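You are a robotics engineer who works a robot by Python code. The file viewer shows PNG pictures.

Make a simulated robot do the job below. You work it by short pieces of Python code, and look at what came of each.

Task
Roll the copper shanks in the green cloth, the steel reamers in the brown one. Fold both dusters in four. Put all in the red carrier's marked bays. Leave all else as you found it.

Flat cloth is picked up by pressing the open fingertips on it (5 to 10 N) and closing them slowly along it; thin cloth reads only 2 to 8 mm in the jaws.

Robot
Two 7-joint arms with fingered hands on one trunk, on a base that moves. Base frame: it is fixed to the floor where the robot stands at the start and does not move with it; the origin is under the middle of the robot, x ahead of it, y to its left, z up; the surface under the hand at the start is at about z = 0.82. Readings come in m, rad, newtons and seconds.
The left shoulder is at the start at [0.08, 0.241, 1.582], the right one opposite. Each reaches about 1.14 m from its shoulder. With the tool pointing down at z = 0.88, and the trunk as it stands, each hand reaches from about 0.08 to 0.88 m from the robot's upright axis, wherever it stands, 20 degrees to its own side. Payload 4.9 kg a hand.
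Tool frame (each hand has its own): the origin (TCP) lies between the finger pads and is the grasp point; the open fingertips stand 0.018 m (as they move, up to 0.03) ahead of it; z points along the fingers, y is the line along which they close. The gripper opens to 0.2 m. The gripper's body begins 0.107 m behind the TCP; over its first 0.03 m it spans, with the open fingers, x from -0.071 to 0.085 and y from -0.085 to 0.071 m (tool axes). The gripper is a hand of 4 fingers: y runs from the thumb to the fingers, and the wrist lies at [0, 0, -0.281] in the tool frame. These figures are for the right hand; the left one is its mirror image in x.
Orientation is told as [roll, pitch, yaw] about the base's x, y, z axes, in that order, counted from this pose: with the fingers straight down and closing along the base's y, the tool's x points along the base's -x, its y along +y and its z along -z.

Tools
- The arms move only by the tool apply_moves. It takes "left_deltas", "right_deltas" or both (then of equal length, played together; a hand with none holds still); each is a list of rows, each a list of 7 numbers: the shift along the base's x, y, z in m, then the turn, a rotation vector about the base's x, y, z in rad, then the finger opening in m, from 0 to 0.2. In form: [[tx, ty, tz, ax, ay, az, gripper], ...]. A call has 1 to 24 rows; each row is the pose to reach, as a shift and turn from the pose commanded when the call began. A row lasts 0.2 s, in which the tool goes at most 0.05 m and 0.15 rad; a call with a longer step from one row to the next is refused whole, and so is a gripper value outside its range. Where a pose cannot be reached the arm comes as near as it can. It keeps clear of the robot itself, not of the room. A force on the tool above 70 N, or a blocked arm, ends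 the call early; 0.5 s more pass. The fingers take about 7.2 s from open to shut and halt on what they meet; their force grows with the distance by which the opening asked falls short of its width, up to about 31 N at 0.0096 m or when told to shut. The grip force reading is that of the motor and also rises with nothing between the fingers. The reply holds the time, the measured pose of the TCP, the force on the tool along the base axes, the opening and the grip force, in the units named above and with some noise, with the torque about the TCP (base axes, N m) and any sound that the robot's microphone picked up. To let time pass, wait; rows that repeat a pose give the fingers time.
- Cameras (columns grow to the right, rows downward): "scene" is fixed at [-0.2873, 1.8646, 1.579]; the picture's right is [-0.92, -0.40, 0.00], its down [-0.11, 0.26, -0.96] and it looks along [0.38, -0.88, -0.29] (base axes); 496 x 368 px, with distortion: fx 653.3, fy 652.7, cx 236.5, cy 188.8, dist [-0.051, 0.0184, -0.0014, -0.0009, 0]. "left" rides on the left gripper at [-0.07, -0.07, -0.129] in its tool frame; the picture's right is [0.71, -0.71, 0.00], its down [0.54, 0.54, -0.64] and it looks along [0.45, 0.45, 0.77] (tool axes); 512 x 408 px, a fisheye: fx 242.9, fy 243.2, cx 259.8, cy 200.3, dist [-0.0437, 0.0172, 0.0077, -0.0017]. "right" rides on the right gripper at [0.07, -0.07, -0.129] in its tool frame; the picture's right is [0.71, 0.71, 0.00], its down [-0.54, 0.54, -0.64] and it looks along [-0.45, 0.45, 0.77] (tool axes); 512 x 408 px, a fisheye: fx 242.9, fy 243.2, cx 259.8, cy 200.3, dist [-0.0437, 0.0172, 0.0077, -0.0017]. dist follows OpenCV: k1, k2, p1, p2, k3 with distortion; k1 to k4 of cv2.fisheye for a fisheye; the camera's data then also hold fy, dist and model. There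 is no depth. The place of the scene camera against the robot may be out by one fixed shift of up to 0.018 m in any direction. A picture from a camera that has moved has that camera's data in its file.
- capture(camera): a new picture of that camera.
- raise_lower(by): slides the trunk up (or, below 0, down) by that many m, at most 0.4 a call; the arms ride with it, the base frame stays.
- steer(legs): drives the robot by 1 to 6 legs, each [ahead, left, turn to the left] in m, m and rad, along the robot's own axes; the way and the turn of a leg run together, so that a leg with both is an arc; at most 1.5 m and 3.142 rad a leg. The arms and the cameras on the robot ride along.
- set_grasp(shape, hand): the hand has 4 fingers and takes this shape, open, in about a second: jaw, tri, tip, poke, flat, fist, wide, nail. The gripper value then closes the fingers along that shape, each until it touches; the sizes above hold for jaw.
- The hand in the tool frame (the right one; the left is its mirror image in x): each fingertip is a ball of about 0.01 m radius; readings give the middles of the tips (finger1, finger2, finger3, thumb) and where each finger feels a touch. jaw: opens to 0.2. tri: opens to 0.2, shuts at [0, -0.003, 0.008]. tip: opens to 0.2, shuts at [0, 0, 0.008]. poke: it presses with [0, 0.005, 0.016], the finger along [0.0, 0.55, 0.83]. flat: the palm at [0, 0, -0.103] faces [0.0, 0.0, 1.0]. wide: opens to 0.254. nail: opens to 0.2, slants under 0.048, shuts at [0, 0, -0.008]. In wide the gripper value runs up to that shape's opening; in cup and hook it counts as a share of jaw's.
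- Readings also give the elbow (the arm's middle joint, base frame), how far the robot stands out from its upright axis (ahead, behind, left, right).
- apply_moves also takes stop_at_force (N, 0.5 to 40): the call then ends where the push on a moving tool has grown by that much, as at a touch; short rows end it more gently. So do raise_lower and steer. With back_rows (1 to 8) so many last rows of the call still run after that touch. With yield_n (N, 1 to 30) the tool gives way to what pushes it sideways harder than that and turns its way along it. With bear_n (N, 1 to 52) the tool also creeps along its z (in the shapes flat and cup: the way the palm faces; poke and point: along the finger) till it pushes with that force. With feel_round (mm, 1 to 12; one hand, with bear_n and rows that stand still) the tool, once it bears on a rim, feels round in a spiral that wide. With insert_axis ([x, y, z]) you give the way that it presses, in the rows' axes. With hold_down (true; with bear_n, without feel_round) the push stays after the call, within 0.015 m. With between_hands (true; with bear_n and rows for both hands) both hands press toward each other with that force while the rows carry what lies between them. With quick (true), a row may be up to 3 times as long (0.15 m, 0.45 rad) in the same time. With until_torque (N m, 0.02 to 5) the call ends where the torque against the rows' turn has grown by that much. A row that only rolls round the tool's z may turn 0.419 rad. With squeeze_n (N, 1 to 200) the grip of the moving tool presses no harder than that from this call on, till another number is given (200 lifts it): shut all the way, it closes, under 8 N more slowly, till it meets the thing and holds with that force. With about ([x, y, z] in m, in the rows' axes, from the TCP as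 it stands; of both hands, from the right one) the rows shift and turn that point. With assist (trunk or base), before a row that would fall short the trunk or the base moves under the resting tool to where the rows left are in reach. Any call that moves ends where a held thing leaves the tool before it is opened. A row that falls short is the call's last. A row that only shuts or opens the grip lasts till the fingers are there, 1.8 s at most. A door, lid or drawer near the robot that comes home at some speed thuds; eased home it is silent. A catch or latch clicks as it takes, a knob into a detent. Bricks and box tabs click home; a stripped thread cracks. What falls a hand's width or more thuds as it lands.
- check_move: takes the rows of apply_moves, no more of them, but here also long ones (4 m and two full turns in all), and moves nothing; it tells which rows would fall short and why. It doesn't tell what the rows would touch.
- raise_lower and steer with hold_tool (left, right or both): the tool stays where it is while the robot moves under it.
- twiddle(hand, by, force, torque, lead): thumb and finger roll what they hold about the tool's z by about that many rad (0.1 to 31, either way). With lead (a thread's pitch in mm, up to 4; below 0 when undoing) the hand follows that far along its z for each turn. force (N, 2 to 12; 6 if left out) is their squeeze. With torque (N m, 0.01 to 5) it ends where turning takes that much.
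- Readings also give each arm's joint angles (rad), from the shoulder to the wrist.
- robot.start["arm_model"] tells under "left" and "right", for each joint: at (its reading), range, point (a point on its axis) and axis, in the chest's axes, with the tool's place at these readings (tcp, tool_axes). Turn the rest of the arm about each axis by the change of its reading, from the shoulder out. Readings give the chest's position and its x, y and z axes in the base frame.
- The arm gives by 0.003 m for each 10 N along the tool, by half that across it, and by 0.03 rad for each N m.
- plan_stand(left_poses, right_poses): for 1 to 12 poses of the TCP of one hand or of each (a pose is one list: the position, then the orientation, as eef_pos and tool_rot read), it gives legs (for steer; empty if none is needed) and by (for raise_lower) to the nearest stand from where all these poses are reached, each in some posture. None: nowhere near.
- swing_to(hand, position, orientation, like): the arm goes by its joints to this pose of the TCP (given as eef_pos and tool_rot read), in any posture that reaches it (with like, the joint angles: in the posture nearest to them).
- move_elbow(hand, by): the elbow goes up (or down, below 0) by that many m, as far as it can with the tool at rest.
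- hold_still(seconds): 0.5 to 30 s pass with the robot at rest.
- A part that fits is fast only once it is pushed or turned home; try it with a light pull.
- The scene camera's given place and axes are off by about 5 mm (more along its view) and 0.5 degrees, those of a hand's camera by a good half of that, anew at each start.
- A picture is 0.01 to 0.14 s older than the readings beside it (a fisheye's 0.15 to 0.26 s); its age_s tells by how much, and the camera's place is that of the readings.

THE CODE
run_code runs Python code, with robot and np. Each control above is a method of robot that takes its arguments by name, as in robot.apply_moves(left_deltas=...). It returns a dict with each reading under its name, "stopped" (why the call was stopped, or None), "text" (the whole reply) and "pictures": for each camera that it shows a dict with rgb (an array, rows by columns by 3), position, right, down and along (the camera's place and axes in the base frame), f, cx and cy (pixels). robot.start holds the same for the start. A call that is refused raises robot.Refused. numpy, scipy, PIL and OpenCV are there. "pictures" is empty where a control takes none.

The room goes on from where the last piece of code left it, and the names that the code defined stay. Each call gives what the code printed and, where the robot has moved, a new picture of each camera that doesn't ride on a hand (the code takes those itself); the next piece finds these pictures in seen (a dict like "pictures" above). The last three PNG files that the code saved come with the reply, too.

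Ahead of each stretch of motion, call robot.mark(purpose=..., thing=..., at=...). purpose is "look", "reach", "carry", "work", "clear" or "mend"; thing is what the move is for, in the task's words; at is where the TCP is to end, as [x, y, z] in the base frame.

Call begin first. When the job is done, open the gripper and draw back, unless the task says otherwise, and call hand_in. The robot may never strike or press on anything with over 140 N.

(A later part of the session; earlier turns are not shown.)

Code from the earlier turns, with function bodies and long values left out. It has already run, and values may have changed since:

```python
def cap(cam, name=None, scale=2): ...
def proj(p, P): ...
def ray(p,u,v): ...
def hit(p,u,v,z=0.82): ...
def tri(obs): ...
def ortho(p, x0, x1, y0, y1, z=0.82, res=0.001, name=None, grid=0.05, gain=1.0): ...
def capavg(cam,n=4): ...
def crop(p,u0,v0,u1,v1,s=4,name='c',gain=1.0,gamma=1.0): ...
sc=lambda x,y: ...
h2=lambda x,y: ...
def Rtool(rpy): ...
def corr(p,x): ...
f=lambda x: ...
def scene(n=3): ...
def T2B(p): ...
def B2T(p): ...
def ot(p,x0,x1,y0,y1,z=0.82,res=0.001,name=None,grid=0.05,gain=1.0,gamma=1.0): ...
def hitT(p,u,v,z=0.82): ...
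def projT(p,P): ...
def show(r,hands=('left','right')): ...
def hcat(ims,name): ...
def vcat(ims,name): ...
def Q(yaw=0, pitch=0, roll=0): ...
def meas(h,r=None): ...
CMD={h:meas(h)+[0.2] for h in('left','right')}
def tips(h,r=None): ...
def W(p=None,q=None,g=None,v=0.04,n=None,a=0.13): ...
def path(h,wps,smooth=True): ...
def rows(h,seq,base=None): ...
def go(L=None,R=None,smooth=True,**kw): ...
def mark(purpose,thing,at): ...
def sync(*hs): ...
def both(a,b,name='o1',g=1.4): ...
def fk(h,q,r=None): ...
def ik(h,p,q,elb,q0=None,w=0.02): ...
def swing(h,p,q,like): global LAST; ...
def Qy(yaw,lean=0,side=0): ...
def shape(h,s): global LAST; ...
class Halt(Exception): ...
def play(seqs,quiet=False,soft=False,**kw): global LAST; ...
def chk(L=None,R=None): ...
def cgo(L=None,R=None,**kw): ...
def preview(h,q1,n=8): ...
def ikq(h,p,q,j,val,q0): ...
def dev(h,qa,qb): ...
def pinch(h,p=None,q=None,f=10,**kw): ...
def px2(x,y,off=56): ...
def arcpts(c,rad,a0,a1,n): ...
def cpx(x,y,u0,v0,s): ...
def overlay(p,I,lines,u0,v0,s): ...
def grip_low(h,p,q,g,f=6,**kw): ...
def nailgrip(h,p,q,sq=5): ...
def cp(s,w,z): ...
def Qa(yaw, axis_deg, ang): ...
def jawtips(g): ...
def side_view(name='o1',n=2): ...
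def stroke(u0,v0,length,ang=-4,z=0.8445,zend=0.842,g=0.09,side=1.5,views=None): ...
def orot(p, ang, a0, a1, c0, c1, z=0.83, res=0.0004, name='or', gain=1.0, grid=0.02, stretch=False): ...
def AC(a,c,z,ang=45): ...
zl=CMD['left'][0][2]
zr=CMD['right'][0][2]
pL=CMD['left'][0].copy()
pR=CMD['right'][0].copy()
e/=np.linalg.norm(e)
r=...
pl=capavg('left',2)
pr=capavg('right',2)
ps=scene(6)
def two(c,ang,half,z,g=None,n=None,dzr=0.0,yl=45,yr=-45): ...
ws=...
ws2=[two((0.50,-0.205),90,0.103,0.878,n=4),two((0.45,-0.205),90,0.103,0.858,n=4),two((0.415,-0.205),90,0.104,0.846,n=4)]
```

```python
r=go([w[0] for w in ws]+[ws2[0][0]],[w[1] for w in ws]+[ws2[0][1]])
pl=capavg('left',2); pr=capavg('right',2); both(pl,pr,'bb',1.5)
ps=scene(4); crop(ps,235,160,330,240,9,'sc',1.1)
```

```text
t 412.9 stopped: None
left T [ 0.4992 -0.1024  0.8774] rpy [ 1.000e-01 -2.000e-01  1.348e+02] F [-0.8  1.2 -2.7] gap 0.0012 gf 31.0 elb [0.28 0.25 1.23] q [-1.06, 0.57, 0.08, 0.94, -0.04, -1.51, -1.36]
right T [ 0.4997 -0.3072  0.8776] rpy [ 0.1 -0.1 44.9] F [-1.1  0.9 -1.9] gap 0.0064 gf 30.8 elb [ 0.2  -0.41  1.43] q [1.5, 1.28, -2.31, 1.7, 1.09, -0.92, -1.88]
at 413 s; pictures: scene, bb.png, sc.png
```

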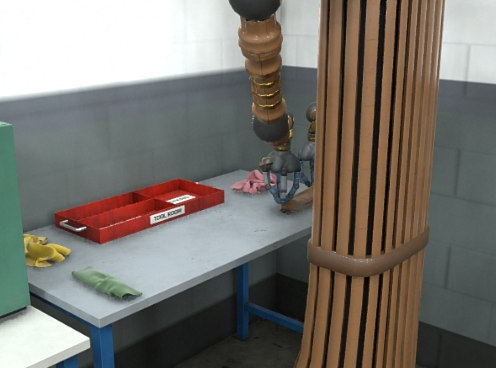

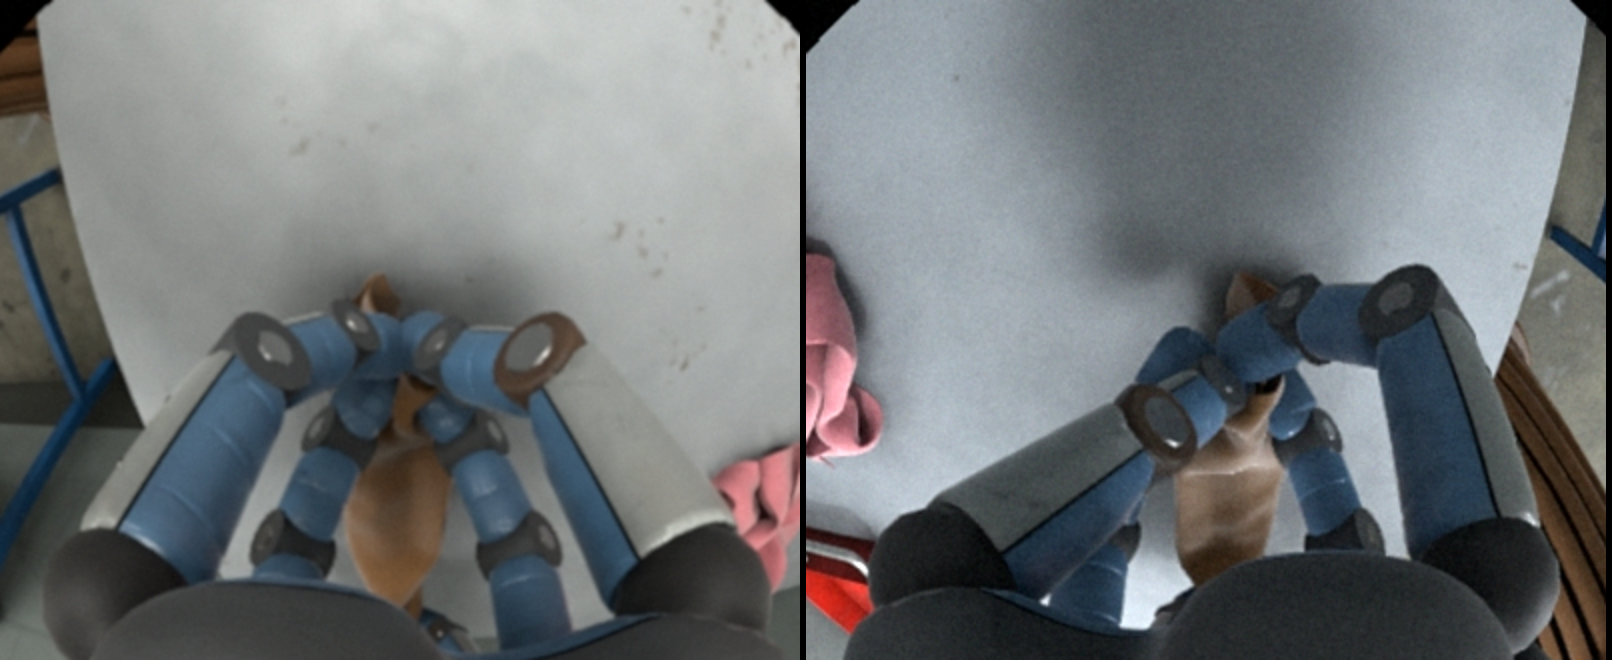

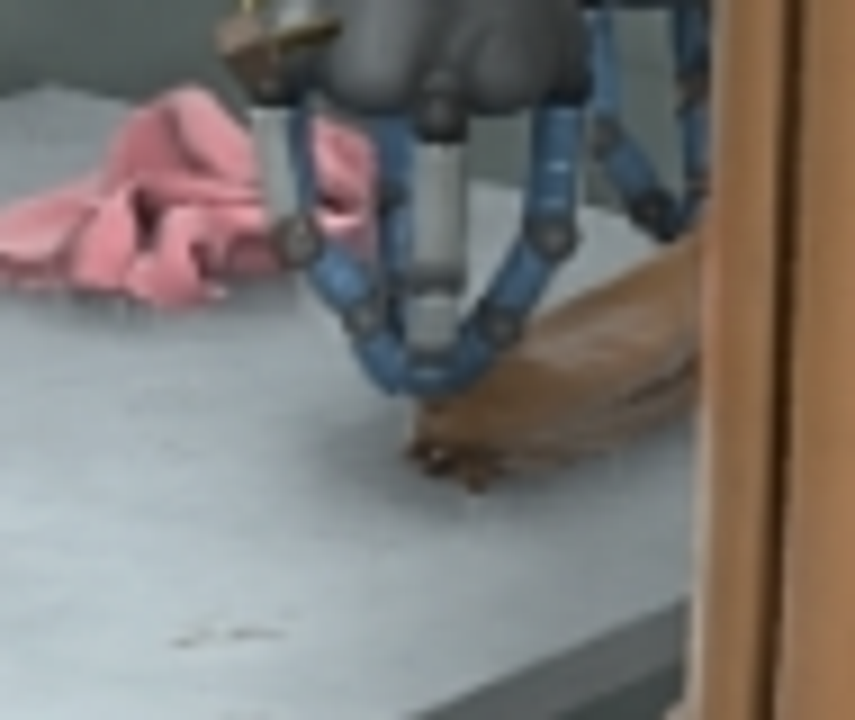

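```python
ws2=[two((0.455,-0.205),90,0.103,0.860,n=4),two((0.42,-0.205),90,0.104,0.847,n=4)]
r=go([w[0] for w in ws2],[w[1] for w in ws2])
pl=capavg('left',2); pr=capavg('right',2); both(pl,pr,'bb',1.5)
ps=scene(4); crop(ps,235,160,330,240,9,'sc',1.1)
```

```text
t 415.0 stopped: None
left T [ 0.4189 -0.1012  0.8471] rpy [  0.2   0.  134.8] F [ 0.4 -0.4  0.6] gap 0.0012 gf 31.4 elb [0.23 0.27 1.2 ] q [-1.18, 0.47, 0.09, 1.03, -0.04, -1.5, -1.26]
right T [ 0.4191 -0.3088  0.8477] rpy [ 0.1 -0.2 44.9] F [-0.5  1.4  0.1] gap 0.0064 gf 31.2 elb [ 0.14 -0.41  1.42] q [1.64, 1.27, -2.43, 1.76, 0.97, -0.85, -1.87]
at 415 s; pictures: scene, bb.png, sc.png
```

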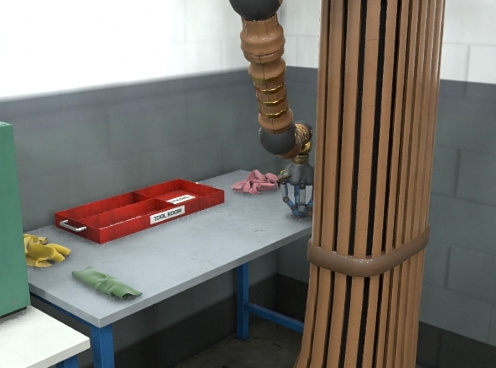

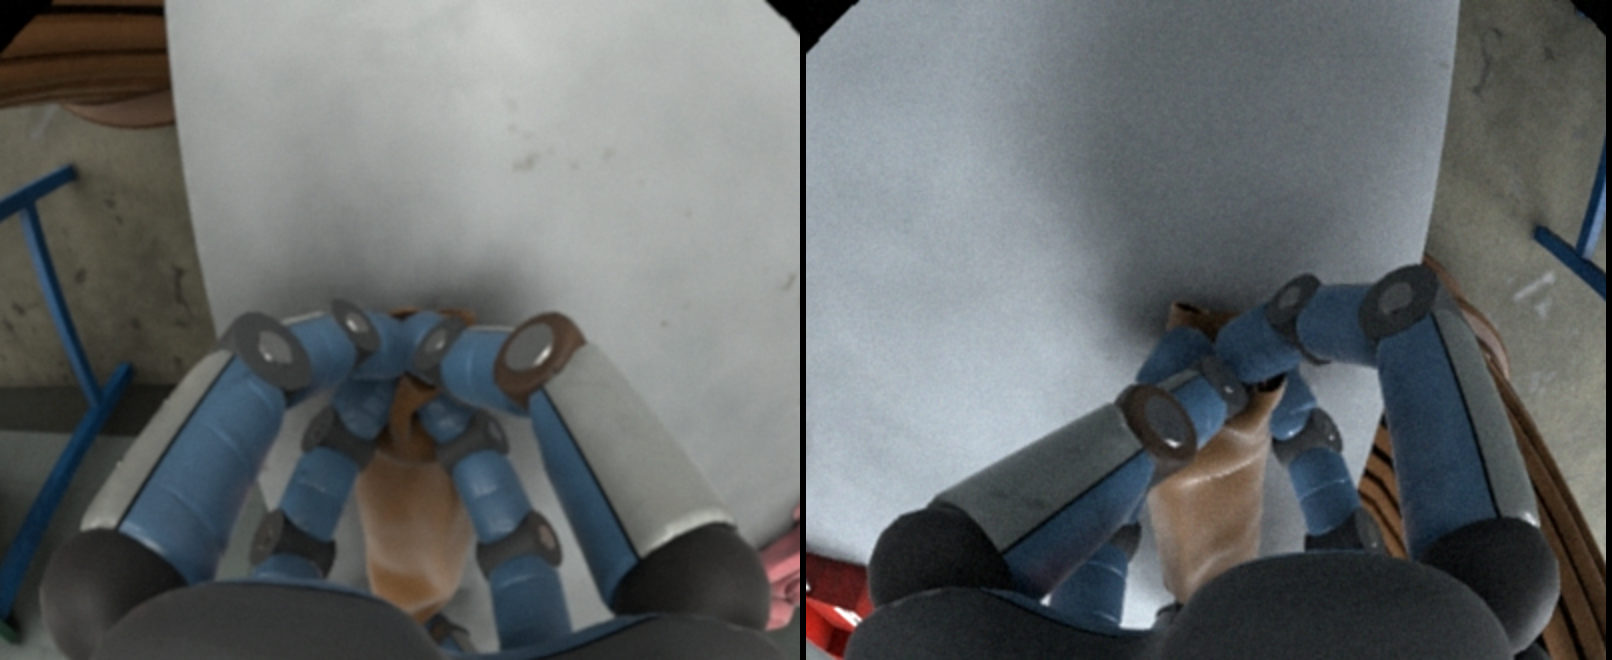

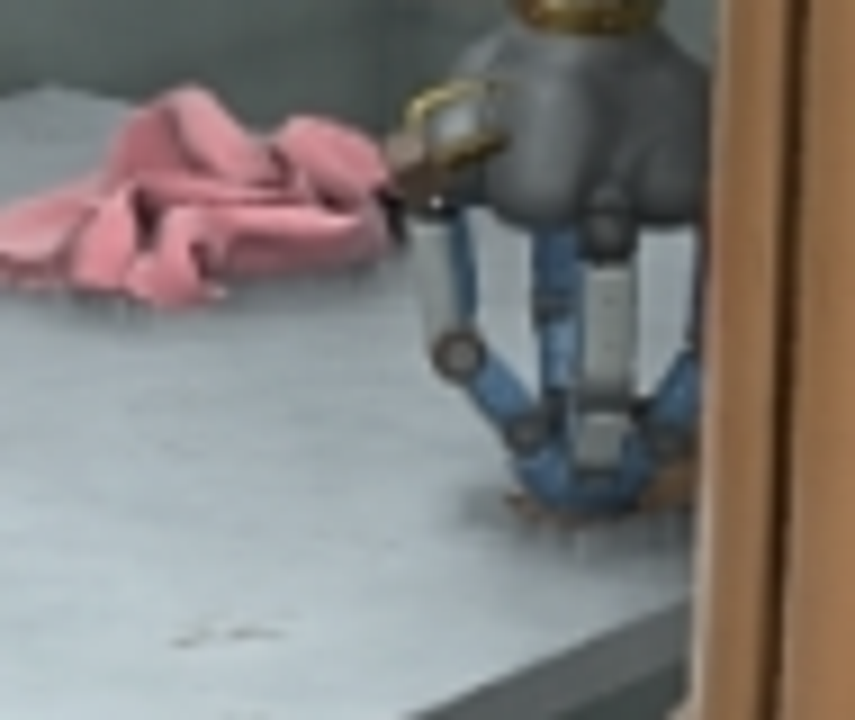

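```python
mark('clear','brown cloth roll',[0.43,-0.08,0.95])
ws=[two((0.42,-0.205),90,0.114,0.849,0.04,n=7),two((0.42,-0.205),90,0.122,0.875,0.055,n=3),two((0.43,-0.205),90,0.13,0.95,0.06,n=4)]
r=go([w[0] for w in ws],[w[1] for w in ws])
pl=capavg('left',3); pr=capavg('right',3); both(pl,pr,'bb',1.3)
a=orot(pl,90,-0.37,-0.04,-0.50,-0.34,0.835,0.0003,'ol',1.6)
b=orot(pr,90,-0.37,-0.04,-0.50,-0.34,0.835,0.0003,'ol',1.6)
vcat([a,b],'o2')
```

```text
t 418.4 stopped: None
left T [ 0.4298 -0.0755  0.9505] rpy [0.000e+00 1.000e-01 1.348e+02] F [-0.3  1.2 -0.5] gap 0.0615 gf 0.1 elb [0.23 0.29 1.19] q [-1.14, 0.41, 0.07, 1.38, -0.03, -1.78, -1.29]
right T [ 0.4294 -0.3347  0.9503] rpy [ 0.2 -0.1 44.9] F [0.7 0.7 0.5] gap 0.0594 gf 0.1 elb [ 0.13 -0.44  1.5 ] q [1.66, 1.45, -2.34, 1.92, 1.12, -0.91, -1.9]
at 418 s; pictures: scene, bb.png, ol.png, o2.png
```

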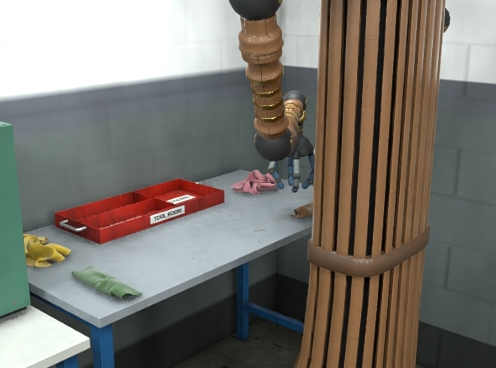

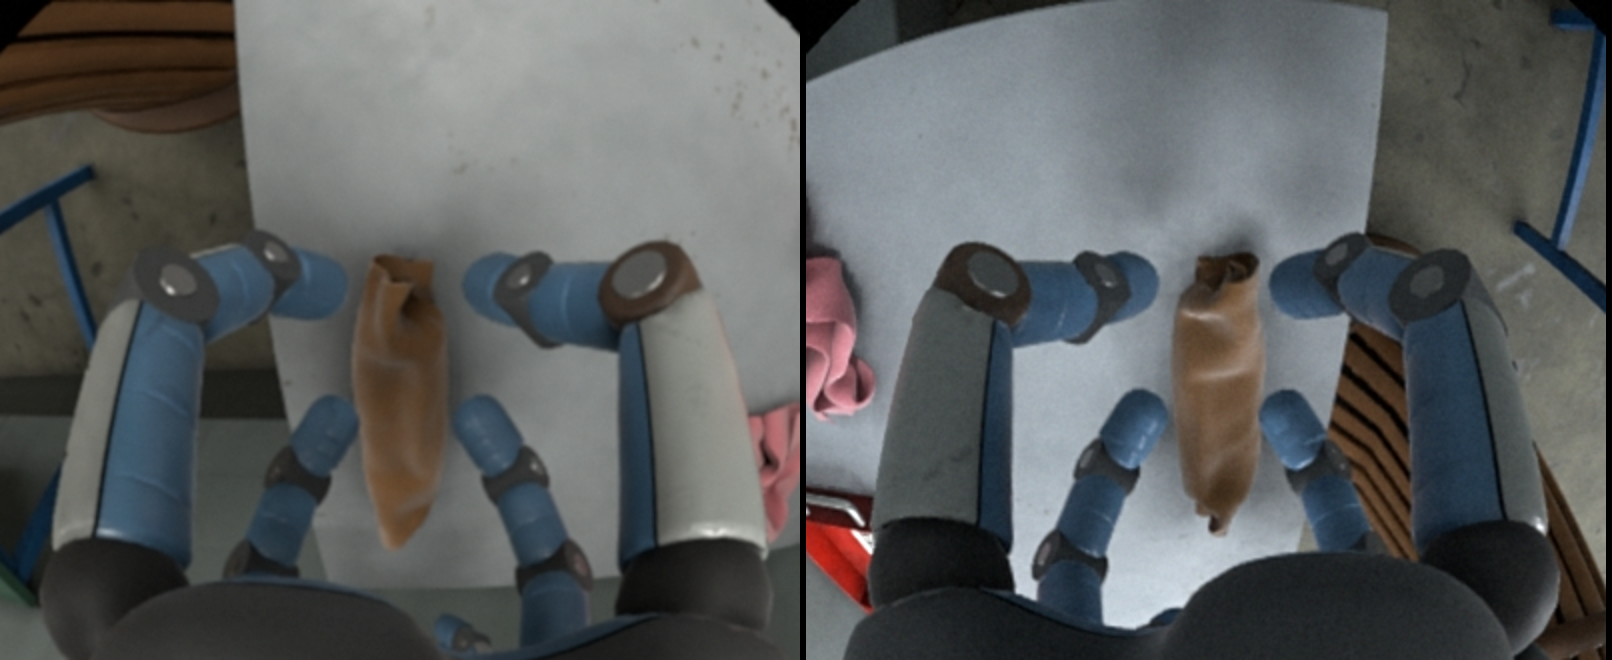

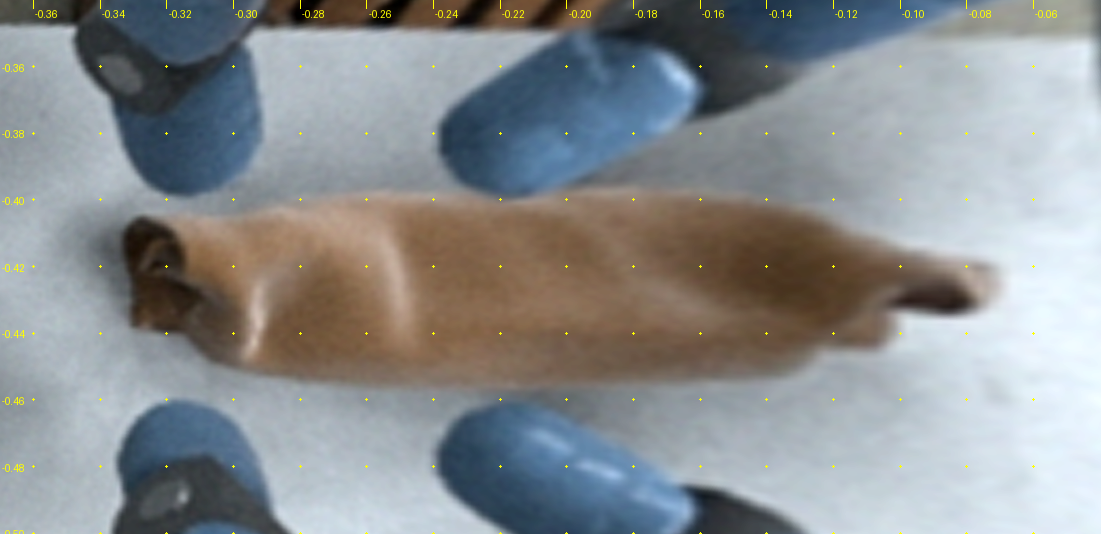

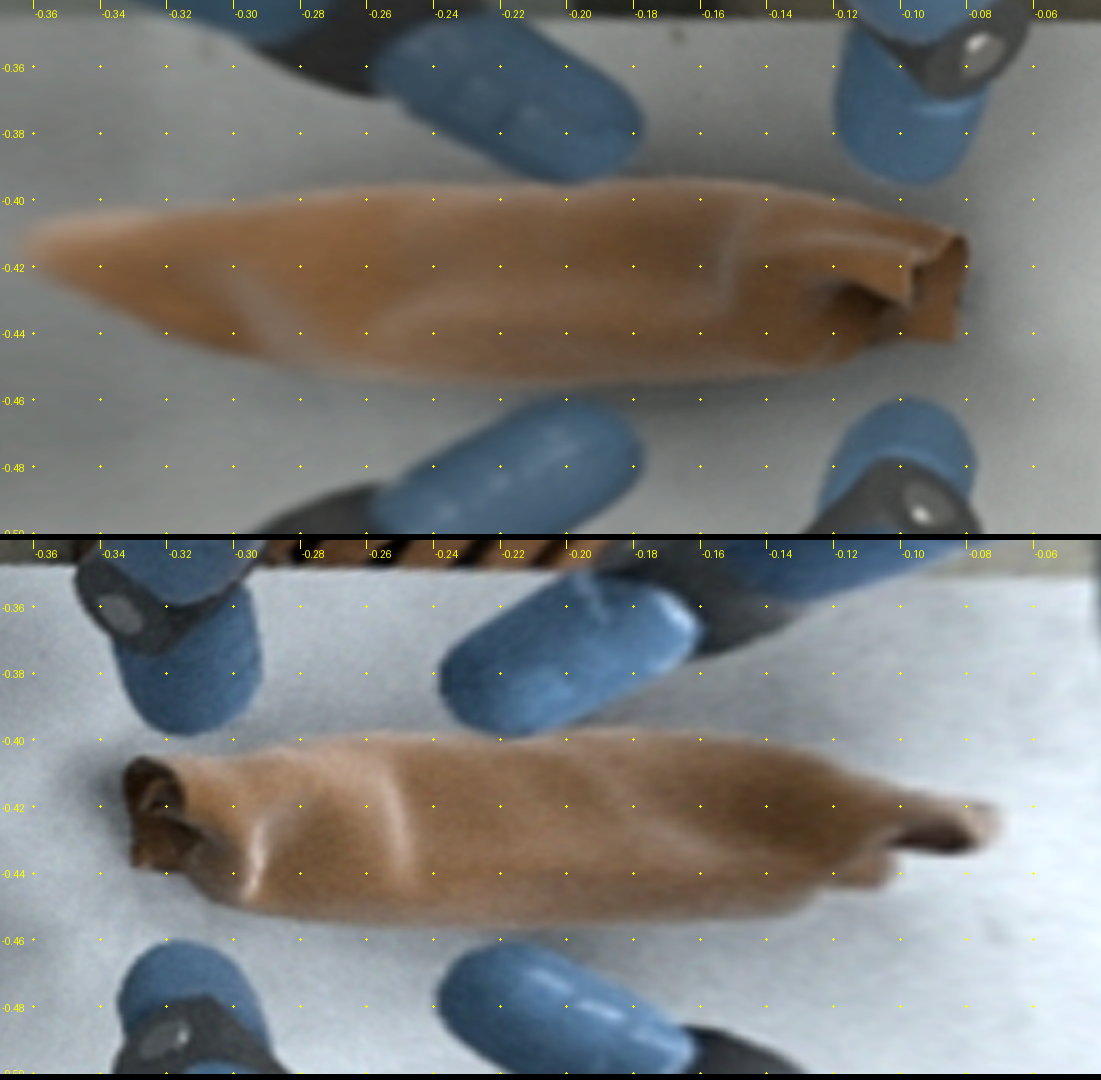

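```python
mark('reach','pink duster',[0.79,-0.21,0.98])
r=cgo(L=[W([0.47,0.05,1.03],Q(140),0.05),W([0.52,0.20,1.08],Q(150),0.04)],R=[W([0.60,-0.28,1.0],Q(45),0.05),W([0.775,-0.21,1.0],Q(45),0.04)])
pr=capavg('right',6); PK0=pr
crop(pr,100,0,420,260,4,'c',1.3)
ot(pr,0.64,0.96,-0.48,-0.14,z=0.83,res=0.0003,name='o1',gain=1.3)
ps=scene(10); crop(ps,220,158,295,203,16,'sc',1.0)
```

```text
['every row is in reach']
t 422.2 stopped: None
left T [0.5196 0.2004 1.0794] rpy [-1.000e-01  0.000e+00  1.501e+02] F [-0.2  2.3 -0.2] gap 0.0406 gf 0.0 elb [0.13 0.23 1.21] q [-1.78, 0.59, 1.47, 2.05, -0.66, -2.01, -2.09]
right T [ 0.775  -0.2089  0.9997] rpy [ 0.4  0.1 44.9] F [-0.6  0.3 -0.6] gap 0.04 gf 0.0 elb [ 0.42 -0.33  1.47] q [0.96, 1.34, -1.97, 1.32, 1.44, -1.13, -1.92]
at 422 s; pictures: scene, c.png, o1.png, sc.png
```

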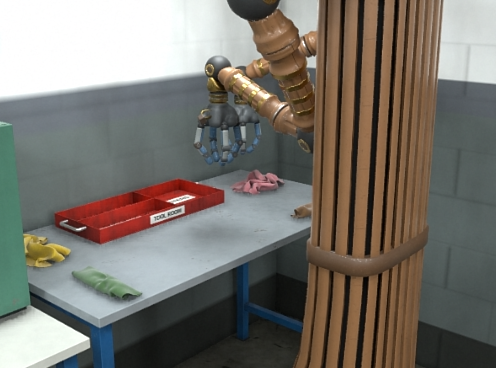

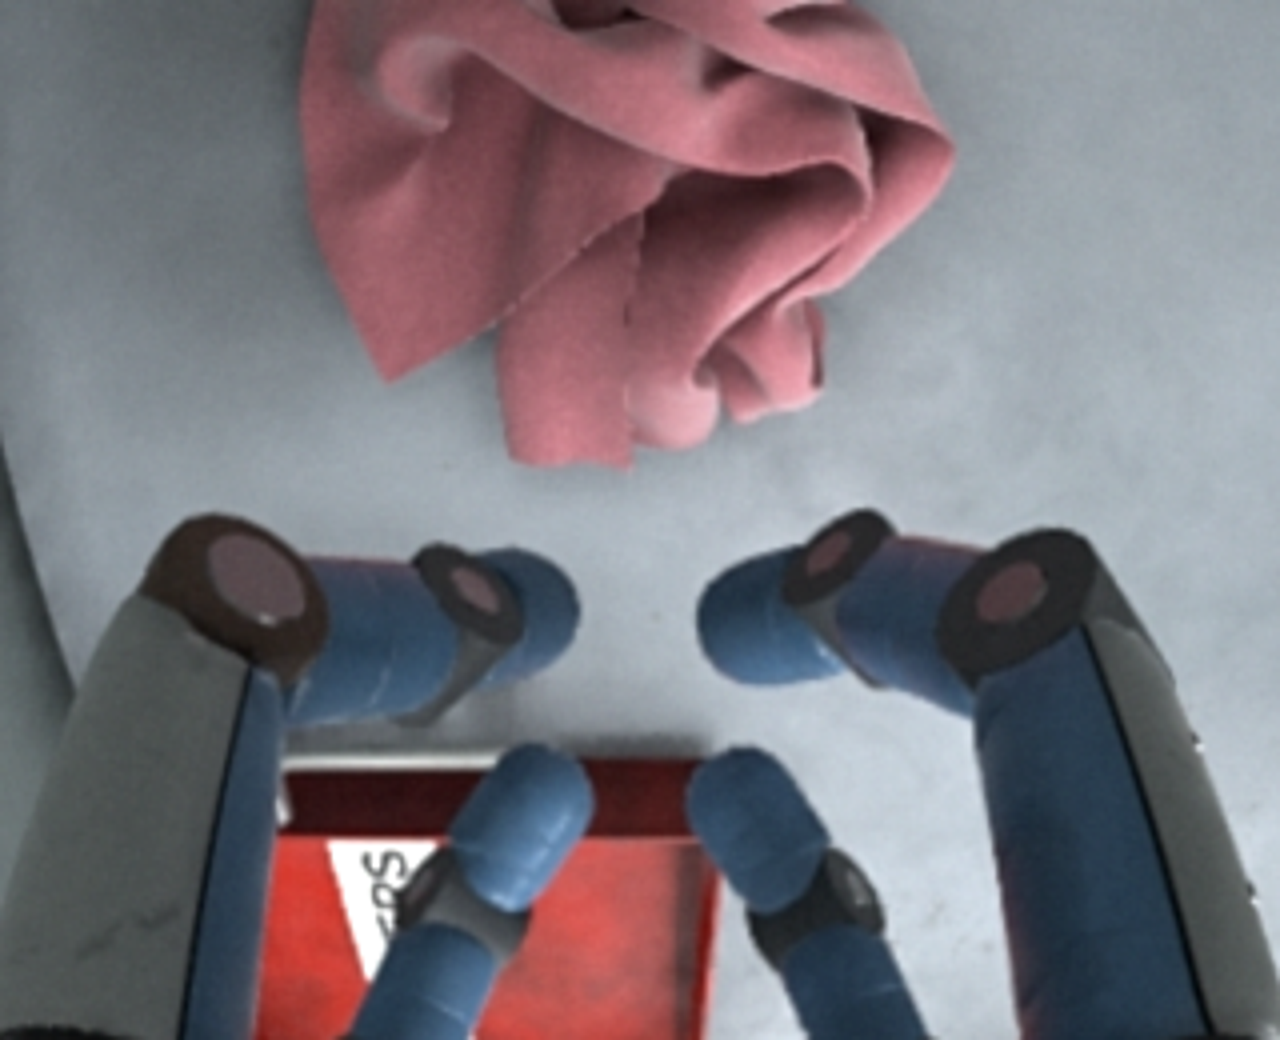

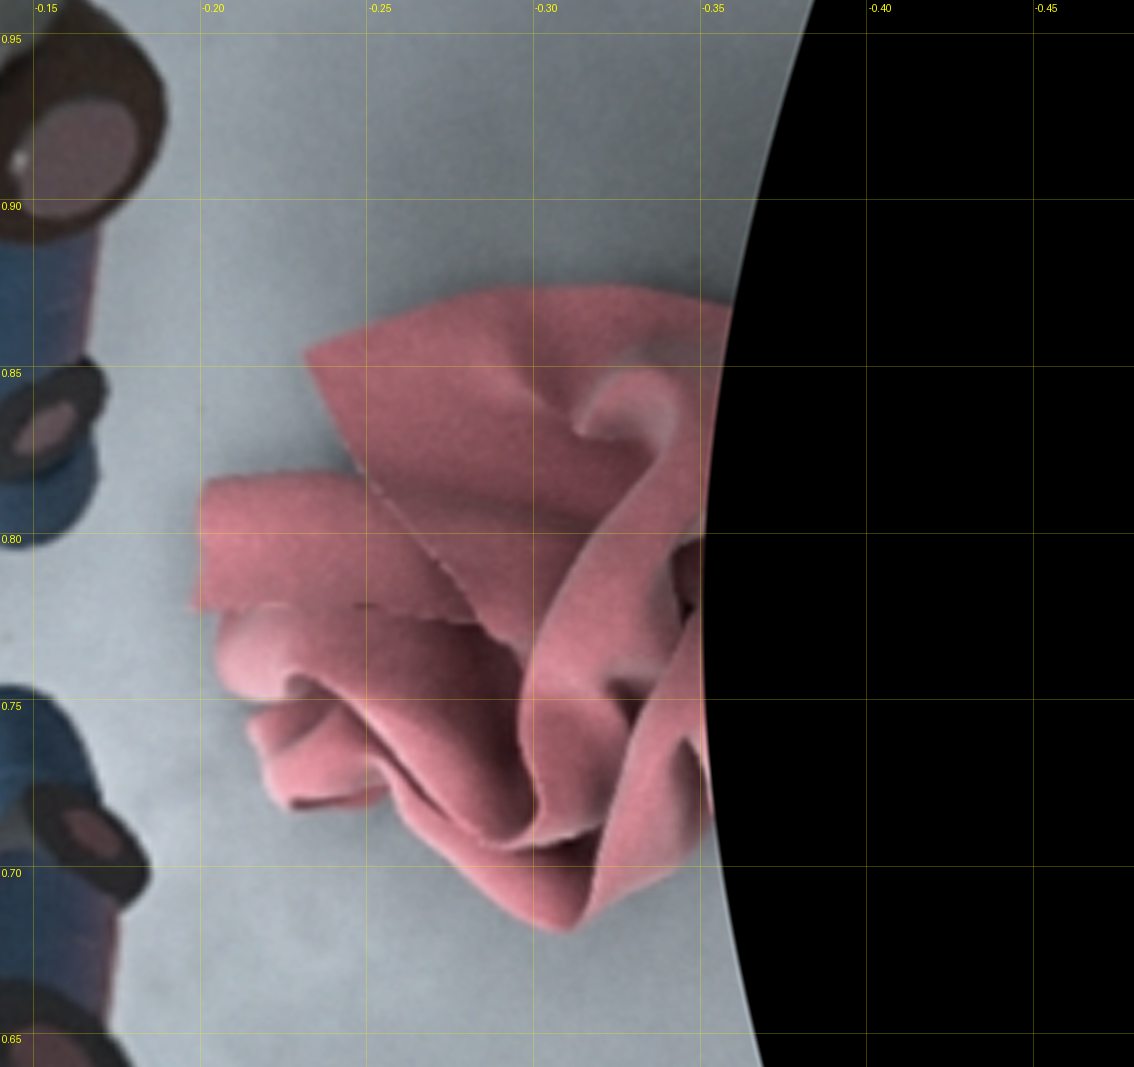

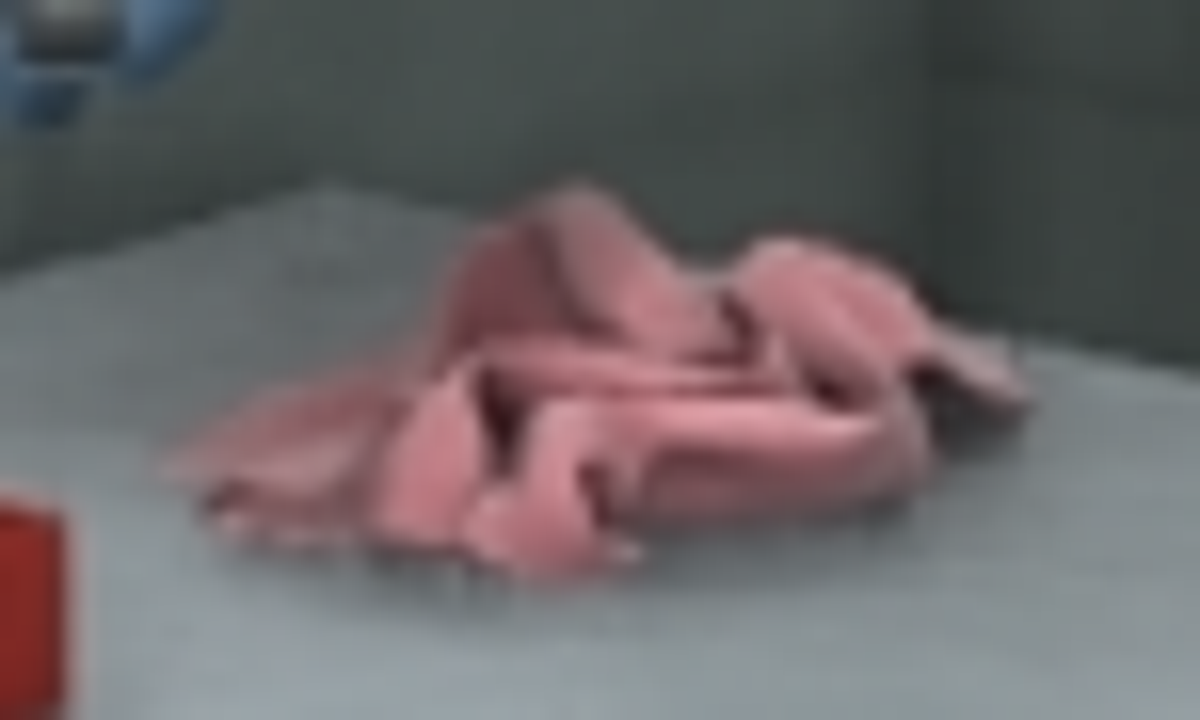

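```python
mark('reach','pink duster corner',[0.853,-0.266,0.843])
r=cgo(R=[W([0.852,-0.266,1.03],Q(18),0.04)])
LAST=robot.raise_lower(by=-0.15); sync(); show(LAST)
pr=capavg('right',6); PK1=pr
crop(pr,100,40,420,300,4,'c',1.4)
ot(pr,0.74,0.92,-0.38,-0.18,z=0.83,res=0.0002,name='o1',gain=1.4,grid=0.02)
print(tips('right').round(3))
```

```text
['every row is in reach']
t 423.5 stopped: None
right T [ 0.8521 -0.265   1.0293] rpy [ 0.1 -0.1 18.1] F [-1.3  1.7 -0.4] gap 0.0397 gf 0.1 elb [ 0.46 -0.29  1.47] q [0.83, 1.34, -1.88, 0.96, 1.55, -1.19, -1.72]
t 425.9 stopped: None
left T [0.5192 0.1996 0.9307] rpy [-1.000e-01  1.000e-01  1.501e+02] F [-1.2  0.4 -0.3] gap 0.0406 gf 0.1 elb [0.13 0.23 1.06] q [-1.78, 0.59, 1.47, 2.05, -0.66, -2.01, -2.09]
right T [ 0.8513 -0.2655  0.8805] rpy [-0.1 -0.2 18. ] F [-0.9  1.4  1.1] gap 0.0397 gf 0.2 elb [ 0.46 -0.29  1.32] q [0.83, 1.34, -1.88, 0.96, 1.55, -1.18, -1.71]
[[ 0.823 -0.275  0.872]
 [ 0.842 -0.237  0.872]
 [ 0.879 -0.257  0.872]
 [ 0.86  -0.293  0.873]]
at 426 s; pictures: scene, c.png, o1.png
```

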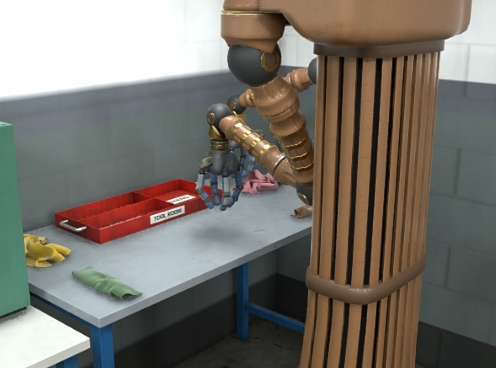

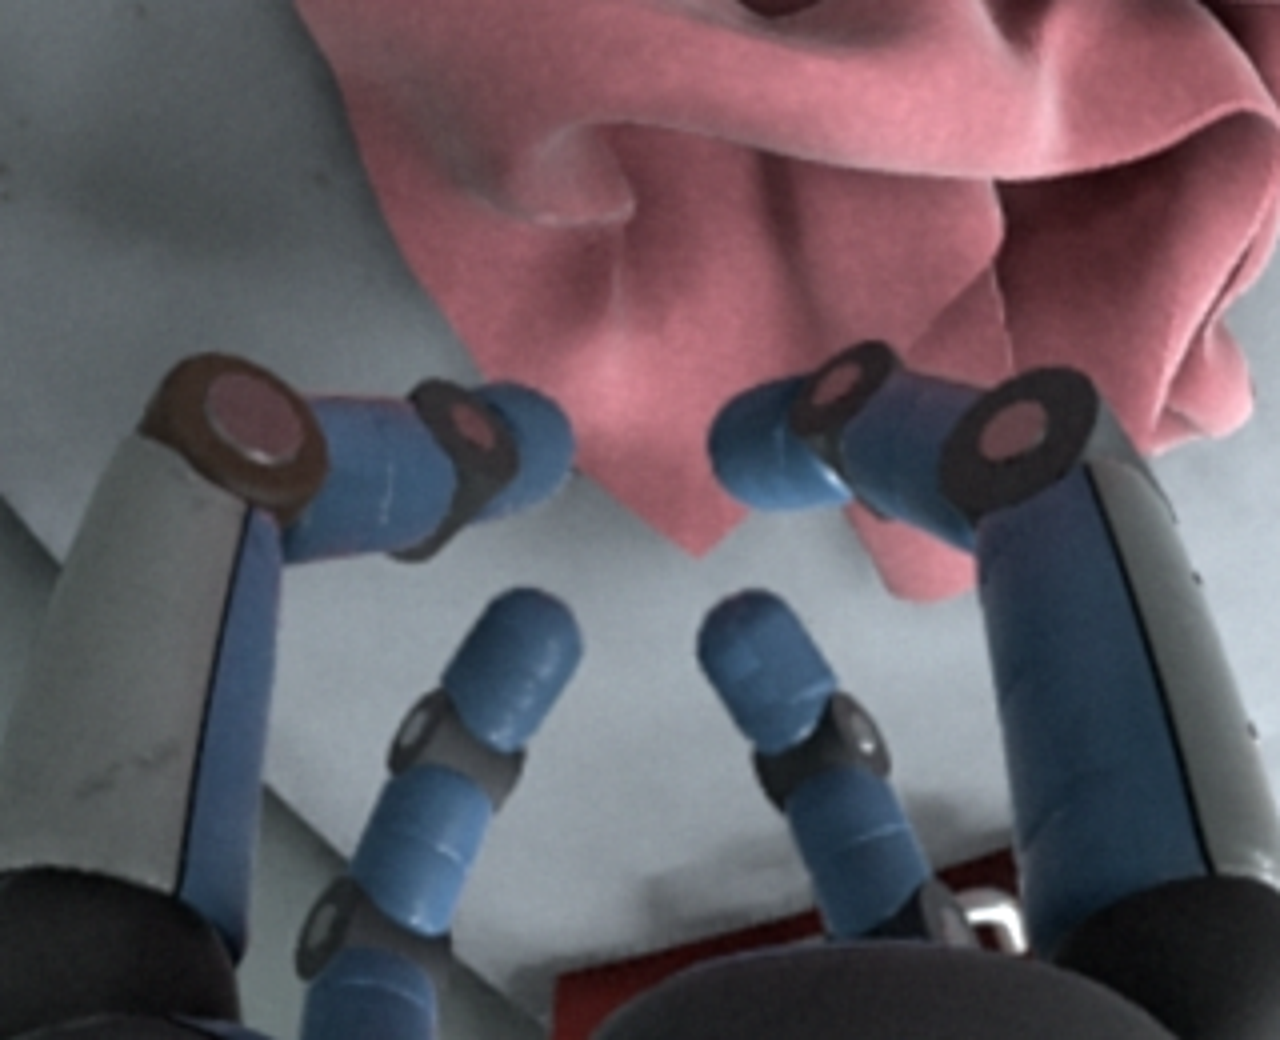

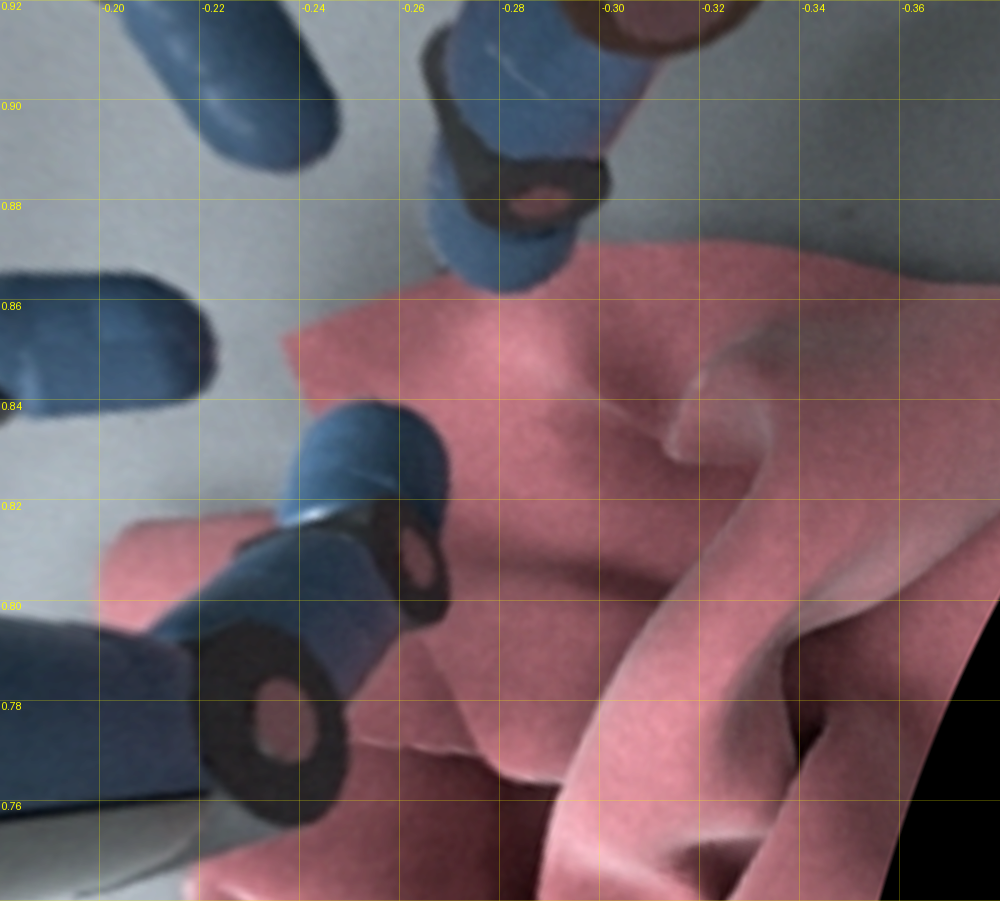

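```python
r=cgo(R=[W([0.852,-0.265,0.85],Q(18),0.037,v=0.012)],quiet=True)
r=pinch('right',[0.852,-0.265,0.8425])
print(r.get('right_touch')); print(tips('right').round(3))
pr=capavg('right',3); crop(pr,100,40,420,300,3,'c',1.4)
```

```text
['every row is in reach']
pressed [ 0.8526 -0.2645  0.8399] [-1.   1.5  8.4] None
t 430.5 stopped: None
right T [ 0.8538 -0.2642  0.8422] rpy [ 0.1 -0.5 18. ] F [2.5 0.8 8.9] gap 0.0093 gf 31.3 elb [ 0.47 -0.27  1.29] q [0.78, 1.28, -1.86, 0.86, 1.53, -1.15, -1.76]
None
[[ 0.847 -0.266  0.833]
 [ 0.851 -0.254  0.84 ]
 [ 0.859 -0.262  0.831]
 [ 0.857 -0.274  0.838]]
at 431 s; pictures: scene, c.png
```

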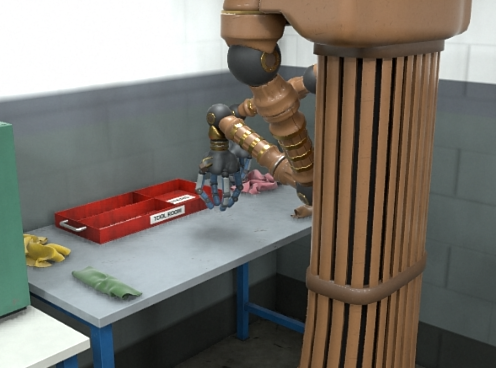

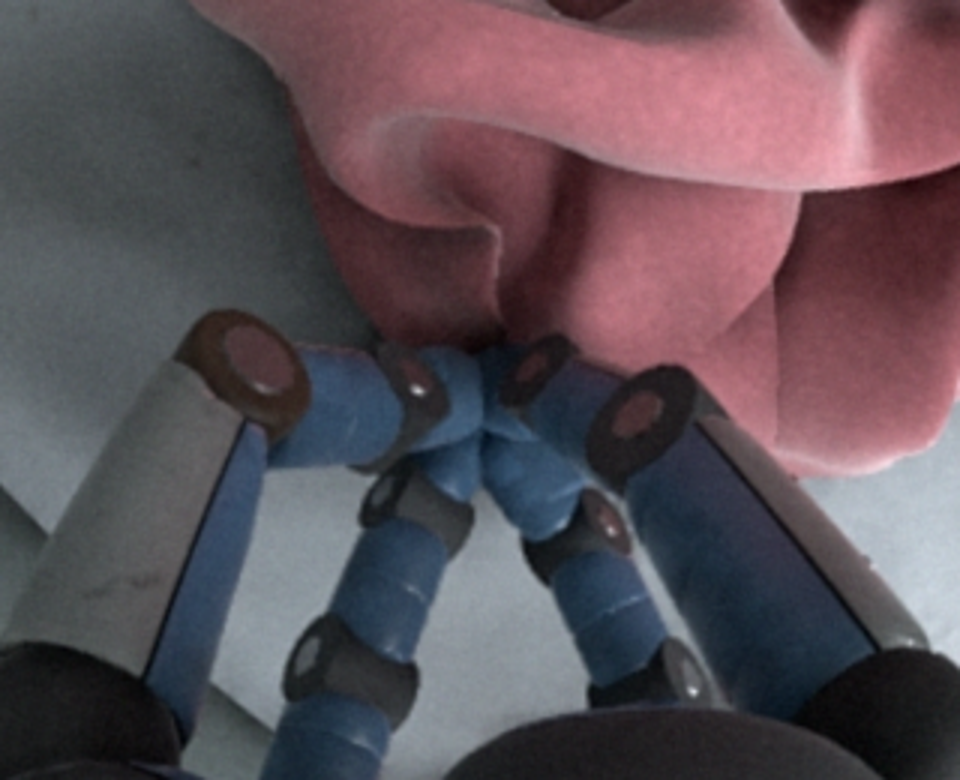

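```python
mark('carry','pink duster',[0.60,-0.12,1.30])
Rw=[W([0.845,-0.268,0.89],Q(18),v=0.02),W([0.80,-0.29,1.02],Q(18)),W([0.74,-0.28,1.18],Q(18)),W([0.66,-0.20,1.29],Q(18,-10)),W([0.60,-0.12,1.31],Q(18,-15))]
r=cgo(R=Rw)
pr=capavg('right',3); crop(pr,56,0,456,330,2,'c',1.4)
ps=scene(6); crop(ps,180,20,330,240,5,'sc',1.0)
```

```text
['every row is in reach']
t 435.3 stopped: None
right T [ 0.5977 -0.1201  1.3106] rpy [ -4.7 -13.4  18.5] F [ 0.8 -1.3  0.2] gap 0.0093 gf 30.7 elb [ 0.23 -0.41  1.58] q [1.44, 1.89, -1.32, 2.29, 1.77, -1.39, -0.98]
at 437 s; pictures: scene, c.png, sc.png
```

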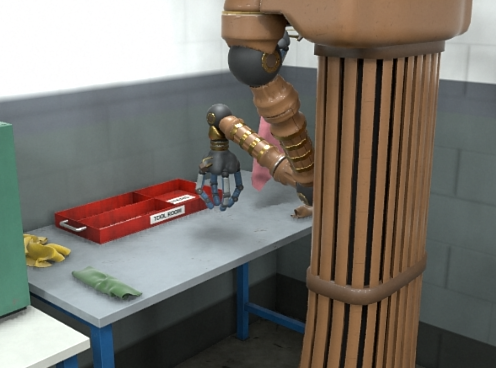

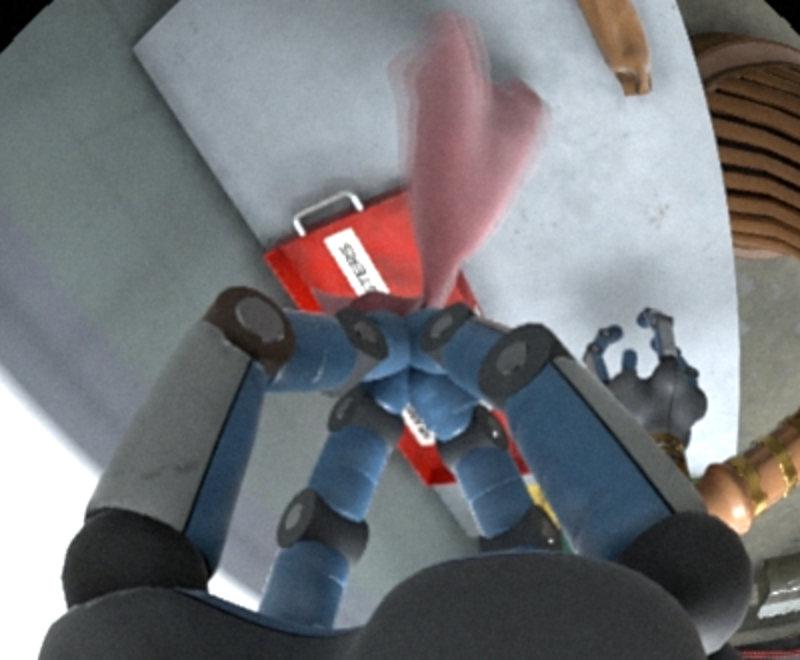

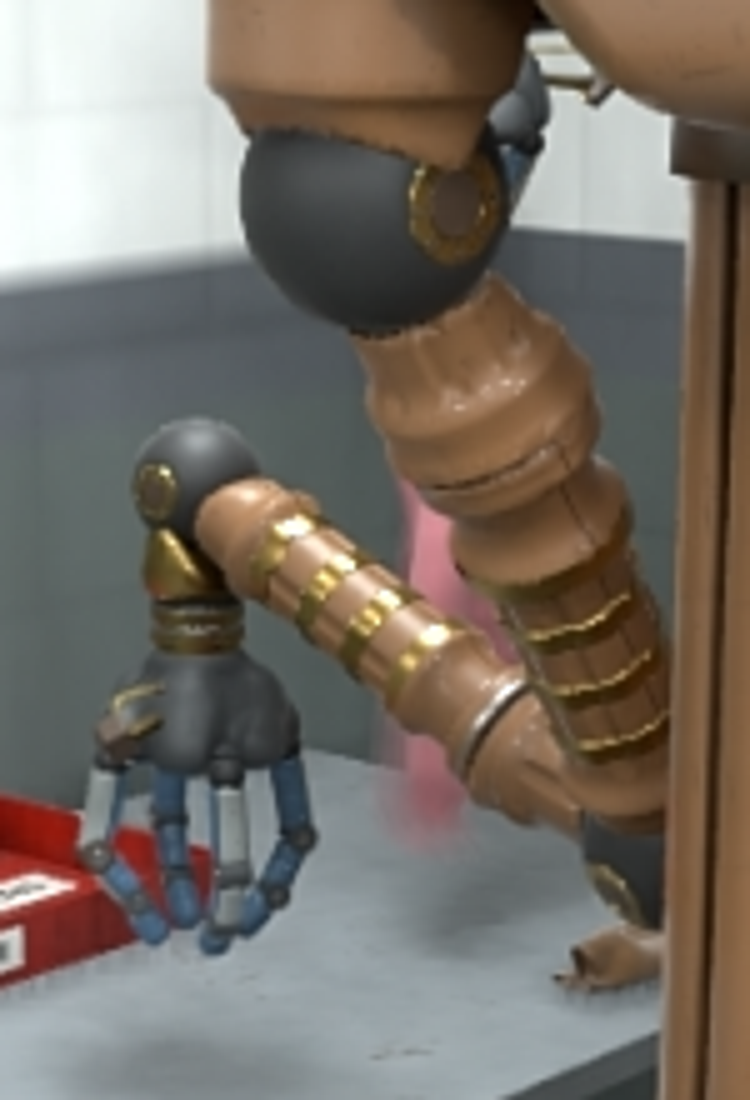

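```python
q0=np.array(LAST['left_joint angles'])
for P,qq,el in [([0.58,0.17,1.03],Q(135,0,-60),[0.2,0.78,1.15]),([0.58,0.17,1.03],Q(135,0,-60),[0.2,0.6,1.0]),([0.56,0.17,1.03],Q(135,-20,-55),[0.15,0.7,1.1])]:
    for seed in ([1.2,0.8,-2,1.9,0.5,-0.5,-1.0],[0.5,0.5,-1,1.9,0.5,0.5,-1.0],[-0.5,0.2,0.1,1.9,-0.5,-0.5,-1.0],[0.3,0.3,-0.8,1.9,2,-0.8,-1.0]):
        x,ep,eo,e=ik('left',np.array(P),qq,np.array(el),np.array(seed))
        print(x.round(2),round(ep,4),round(eo,3),e.round(2),dev('left',q0,x))
    print()
```

```text
[ 1.05  0.76 -1.72  2.05  1.42 -0.98 -1.53] 0.0001 0.0 [0.32 0.73 1.1 ] (np.float64(0.9756991844726726), np.float64(0.9323836335206114), array([0.52, 0.05, 0.93]), array([0.78, 0.2 , 1.37]))
[ 1.05  0.76 -1.72  2.05 -1.72  0.98  1.61] 0.0001 0.0 [0.32 0.73 1.1 ] (np.float64(1.7737957698882416), np.float64(0.9323836335206114), array([0.52, 0.06, 0.93]), array([0.85, 0.34, 1.7 ]))
[ 1.05  0.76 -1.72  2.05  1.42 -0.98 -1.53] 0.0001 0.0 [0.32 0.73 1.1 ] (np.float64(0.9756991588660189), np.float64(0.9323836335206114), array([0.52, 0.05, 0.93]), array([0.78, 0.2 , 1.37]))
[ 1.05  0.76 -1.72  2.05  1.42 -0.98 -1.53] 0.0001 0.0 [0.32 0.73 1.1 ] (np.float64(0.9757007794180428), np.float64(0.9323836335206114), array([0.52, 0.05, 0.93]), array([0.78, 0.2 , 1.37]))

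[ 1.03  0.29 -1.38  2.05  1.2  -1.46 -1.66] 0.0 0.0 [0.24 0.58 1.  ] (np.float64(0.5757478868876438), np.float64(0.9323836335206114), array([0.52, 0.17, 0.93]), array([0.77, 0.2 , 1.15]))
[ 1.03  0.29 -1.38  2.05 -1.94  1.46  1.48] 0.0 0.0 [0.24 0.58 1.01] (np.float64(1.5125972254363558), np.float64(0.9323836335206114), array([0.52, 0.13, 0.93]), array([0.85, 0.4 , 1.55]))
[ 1.03  0.29 -1.38  2.05  1.2  -1.46 -1.66] 0.0 0.0 [0.24 0.58 1.  ] (np.float64(0.5757480489182646), np.float64(0.9323836335206114), array([0.52, 0.17, 0.93]), array([0.77, 0.2 , 1.15]))
[ 1.03  0.29 -1.38  2.05  1.2  -1.46 -1.66] 0.0 0.0 [0.24 0.58 1.  ] (np.float64(0.5757475922038052), np.float64(0.9323836335206114), array([0.52, 0.17, 0.93]), array([0.77, 0.2 , 1.15]))

[ 1.35  0.53 -1.95  2.28  0.86 -1.04 -1.47] 0.0 0.0 [0.22 0.69 1.04] (np.float64(0.8927758849169751), np.float64(0.9323836335206114), array([0.52, 0.17, 0.93]), array([0.81, 0.2 , 1.32]))
[ 1.35  0.53 -1.95  2.28 -2.28  1.04  1.67] 0.0 0.0 [0.22 0.69 1.04] (np.float64(1.7295233278140933), np.float64(0.9323836335206114), array([0.52, 0.1 , 0.93]), array([0.82, 0.41, 1.67]))
[-1.79 -0.53  1.19  2.28  0.86 -1.04 -1.47] 0.0 0.0 [0.22 0.69 1.04] (np.float64(0.25263616123192906), np.float64(0.9274709373371216), array([0.52, 0.17, 0.93]), array([0.64, 0.21, 1.03]))
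[-1.79 -0.53  1.19  2.28  0.86 -1.04 -1.47] 0.0 0.0 [0.22 0.69 1.04] (np.float64(0.2526361615546886), np.float64(0.9274709372766153), array([0.52, 0.17, 0.93]), array([0.64, 0.21, 1.03]))
at 437 s; pictures: none, as the robot has not moved
```

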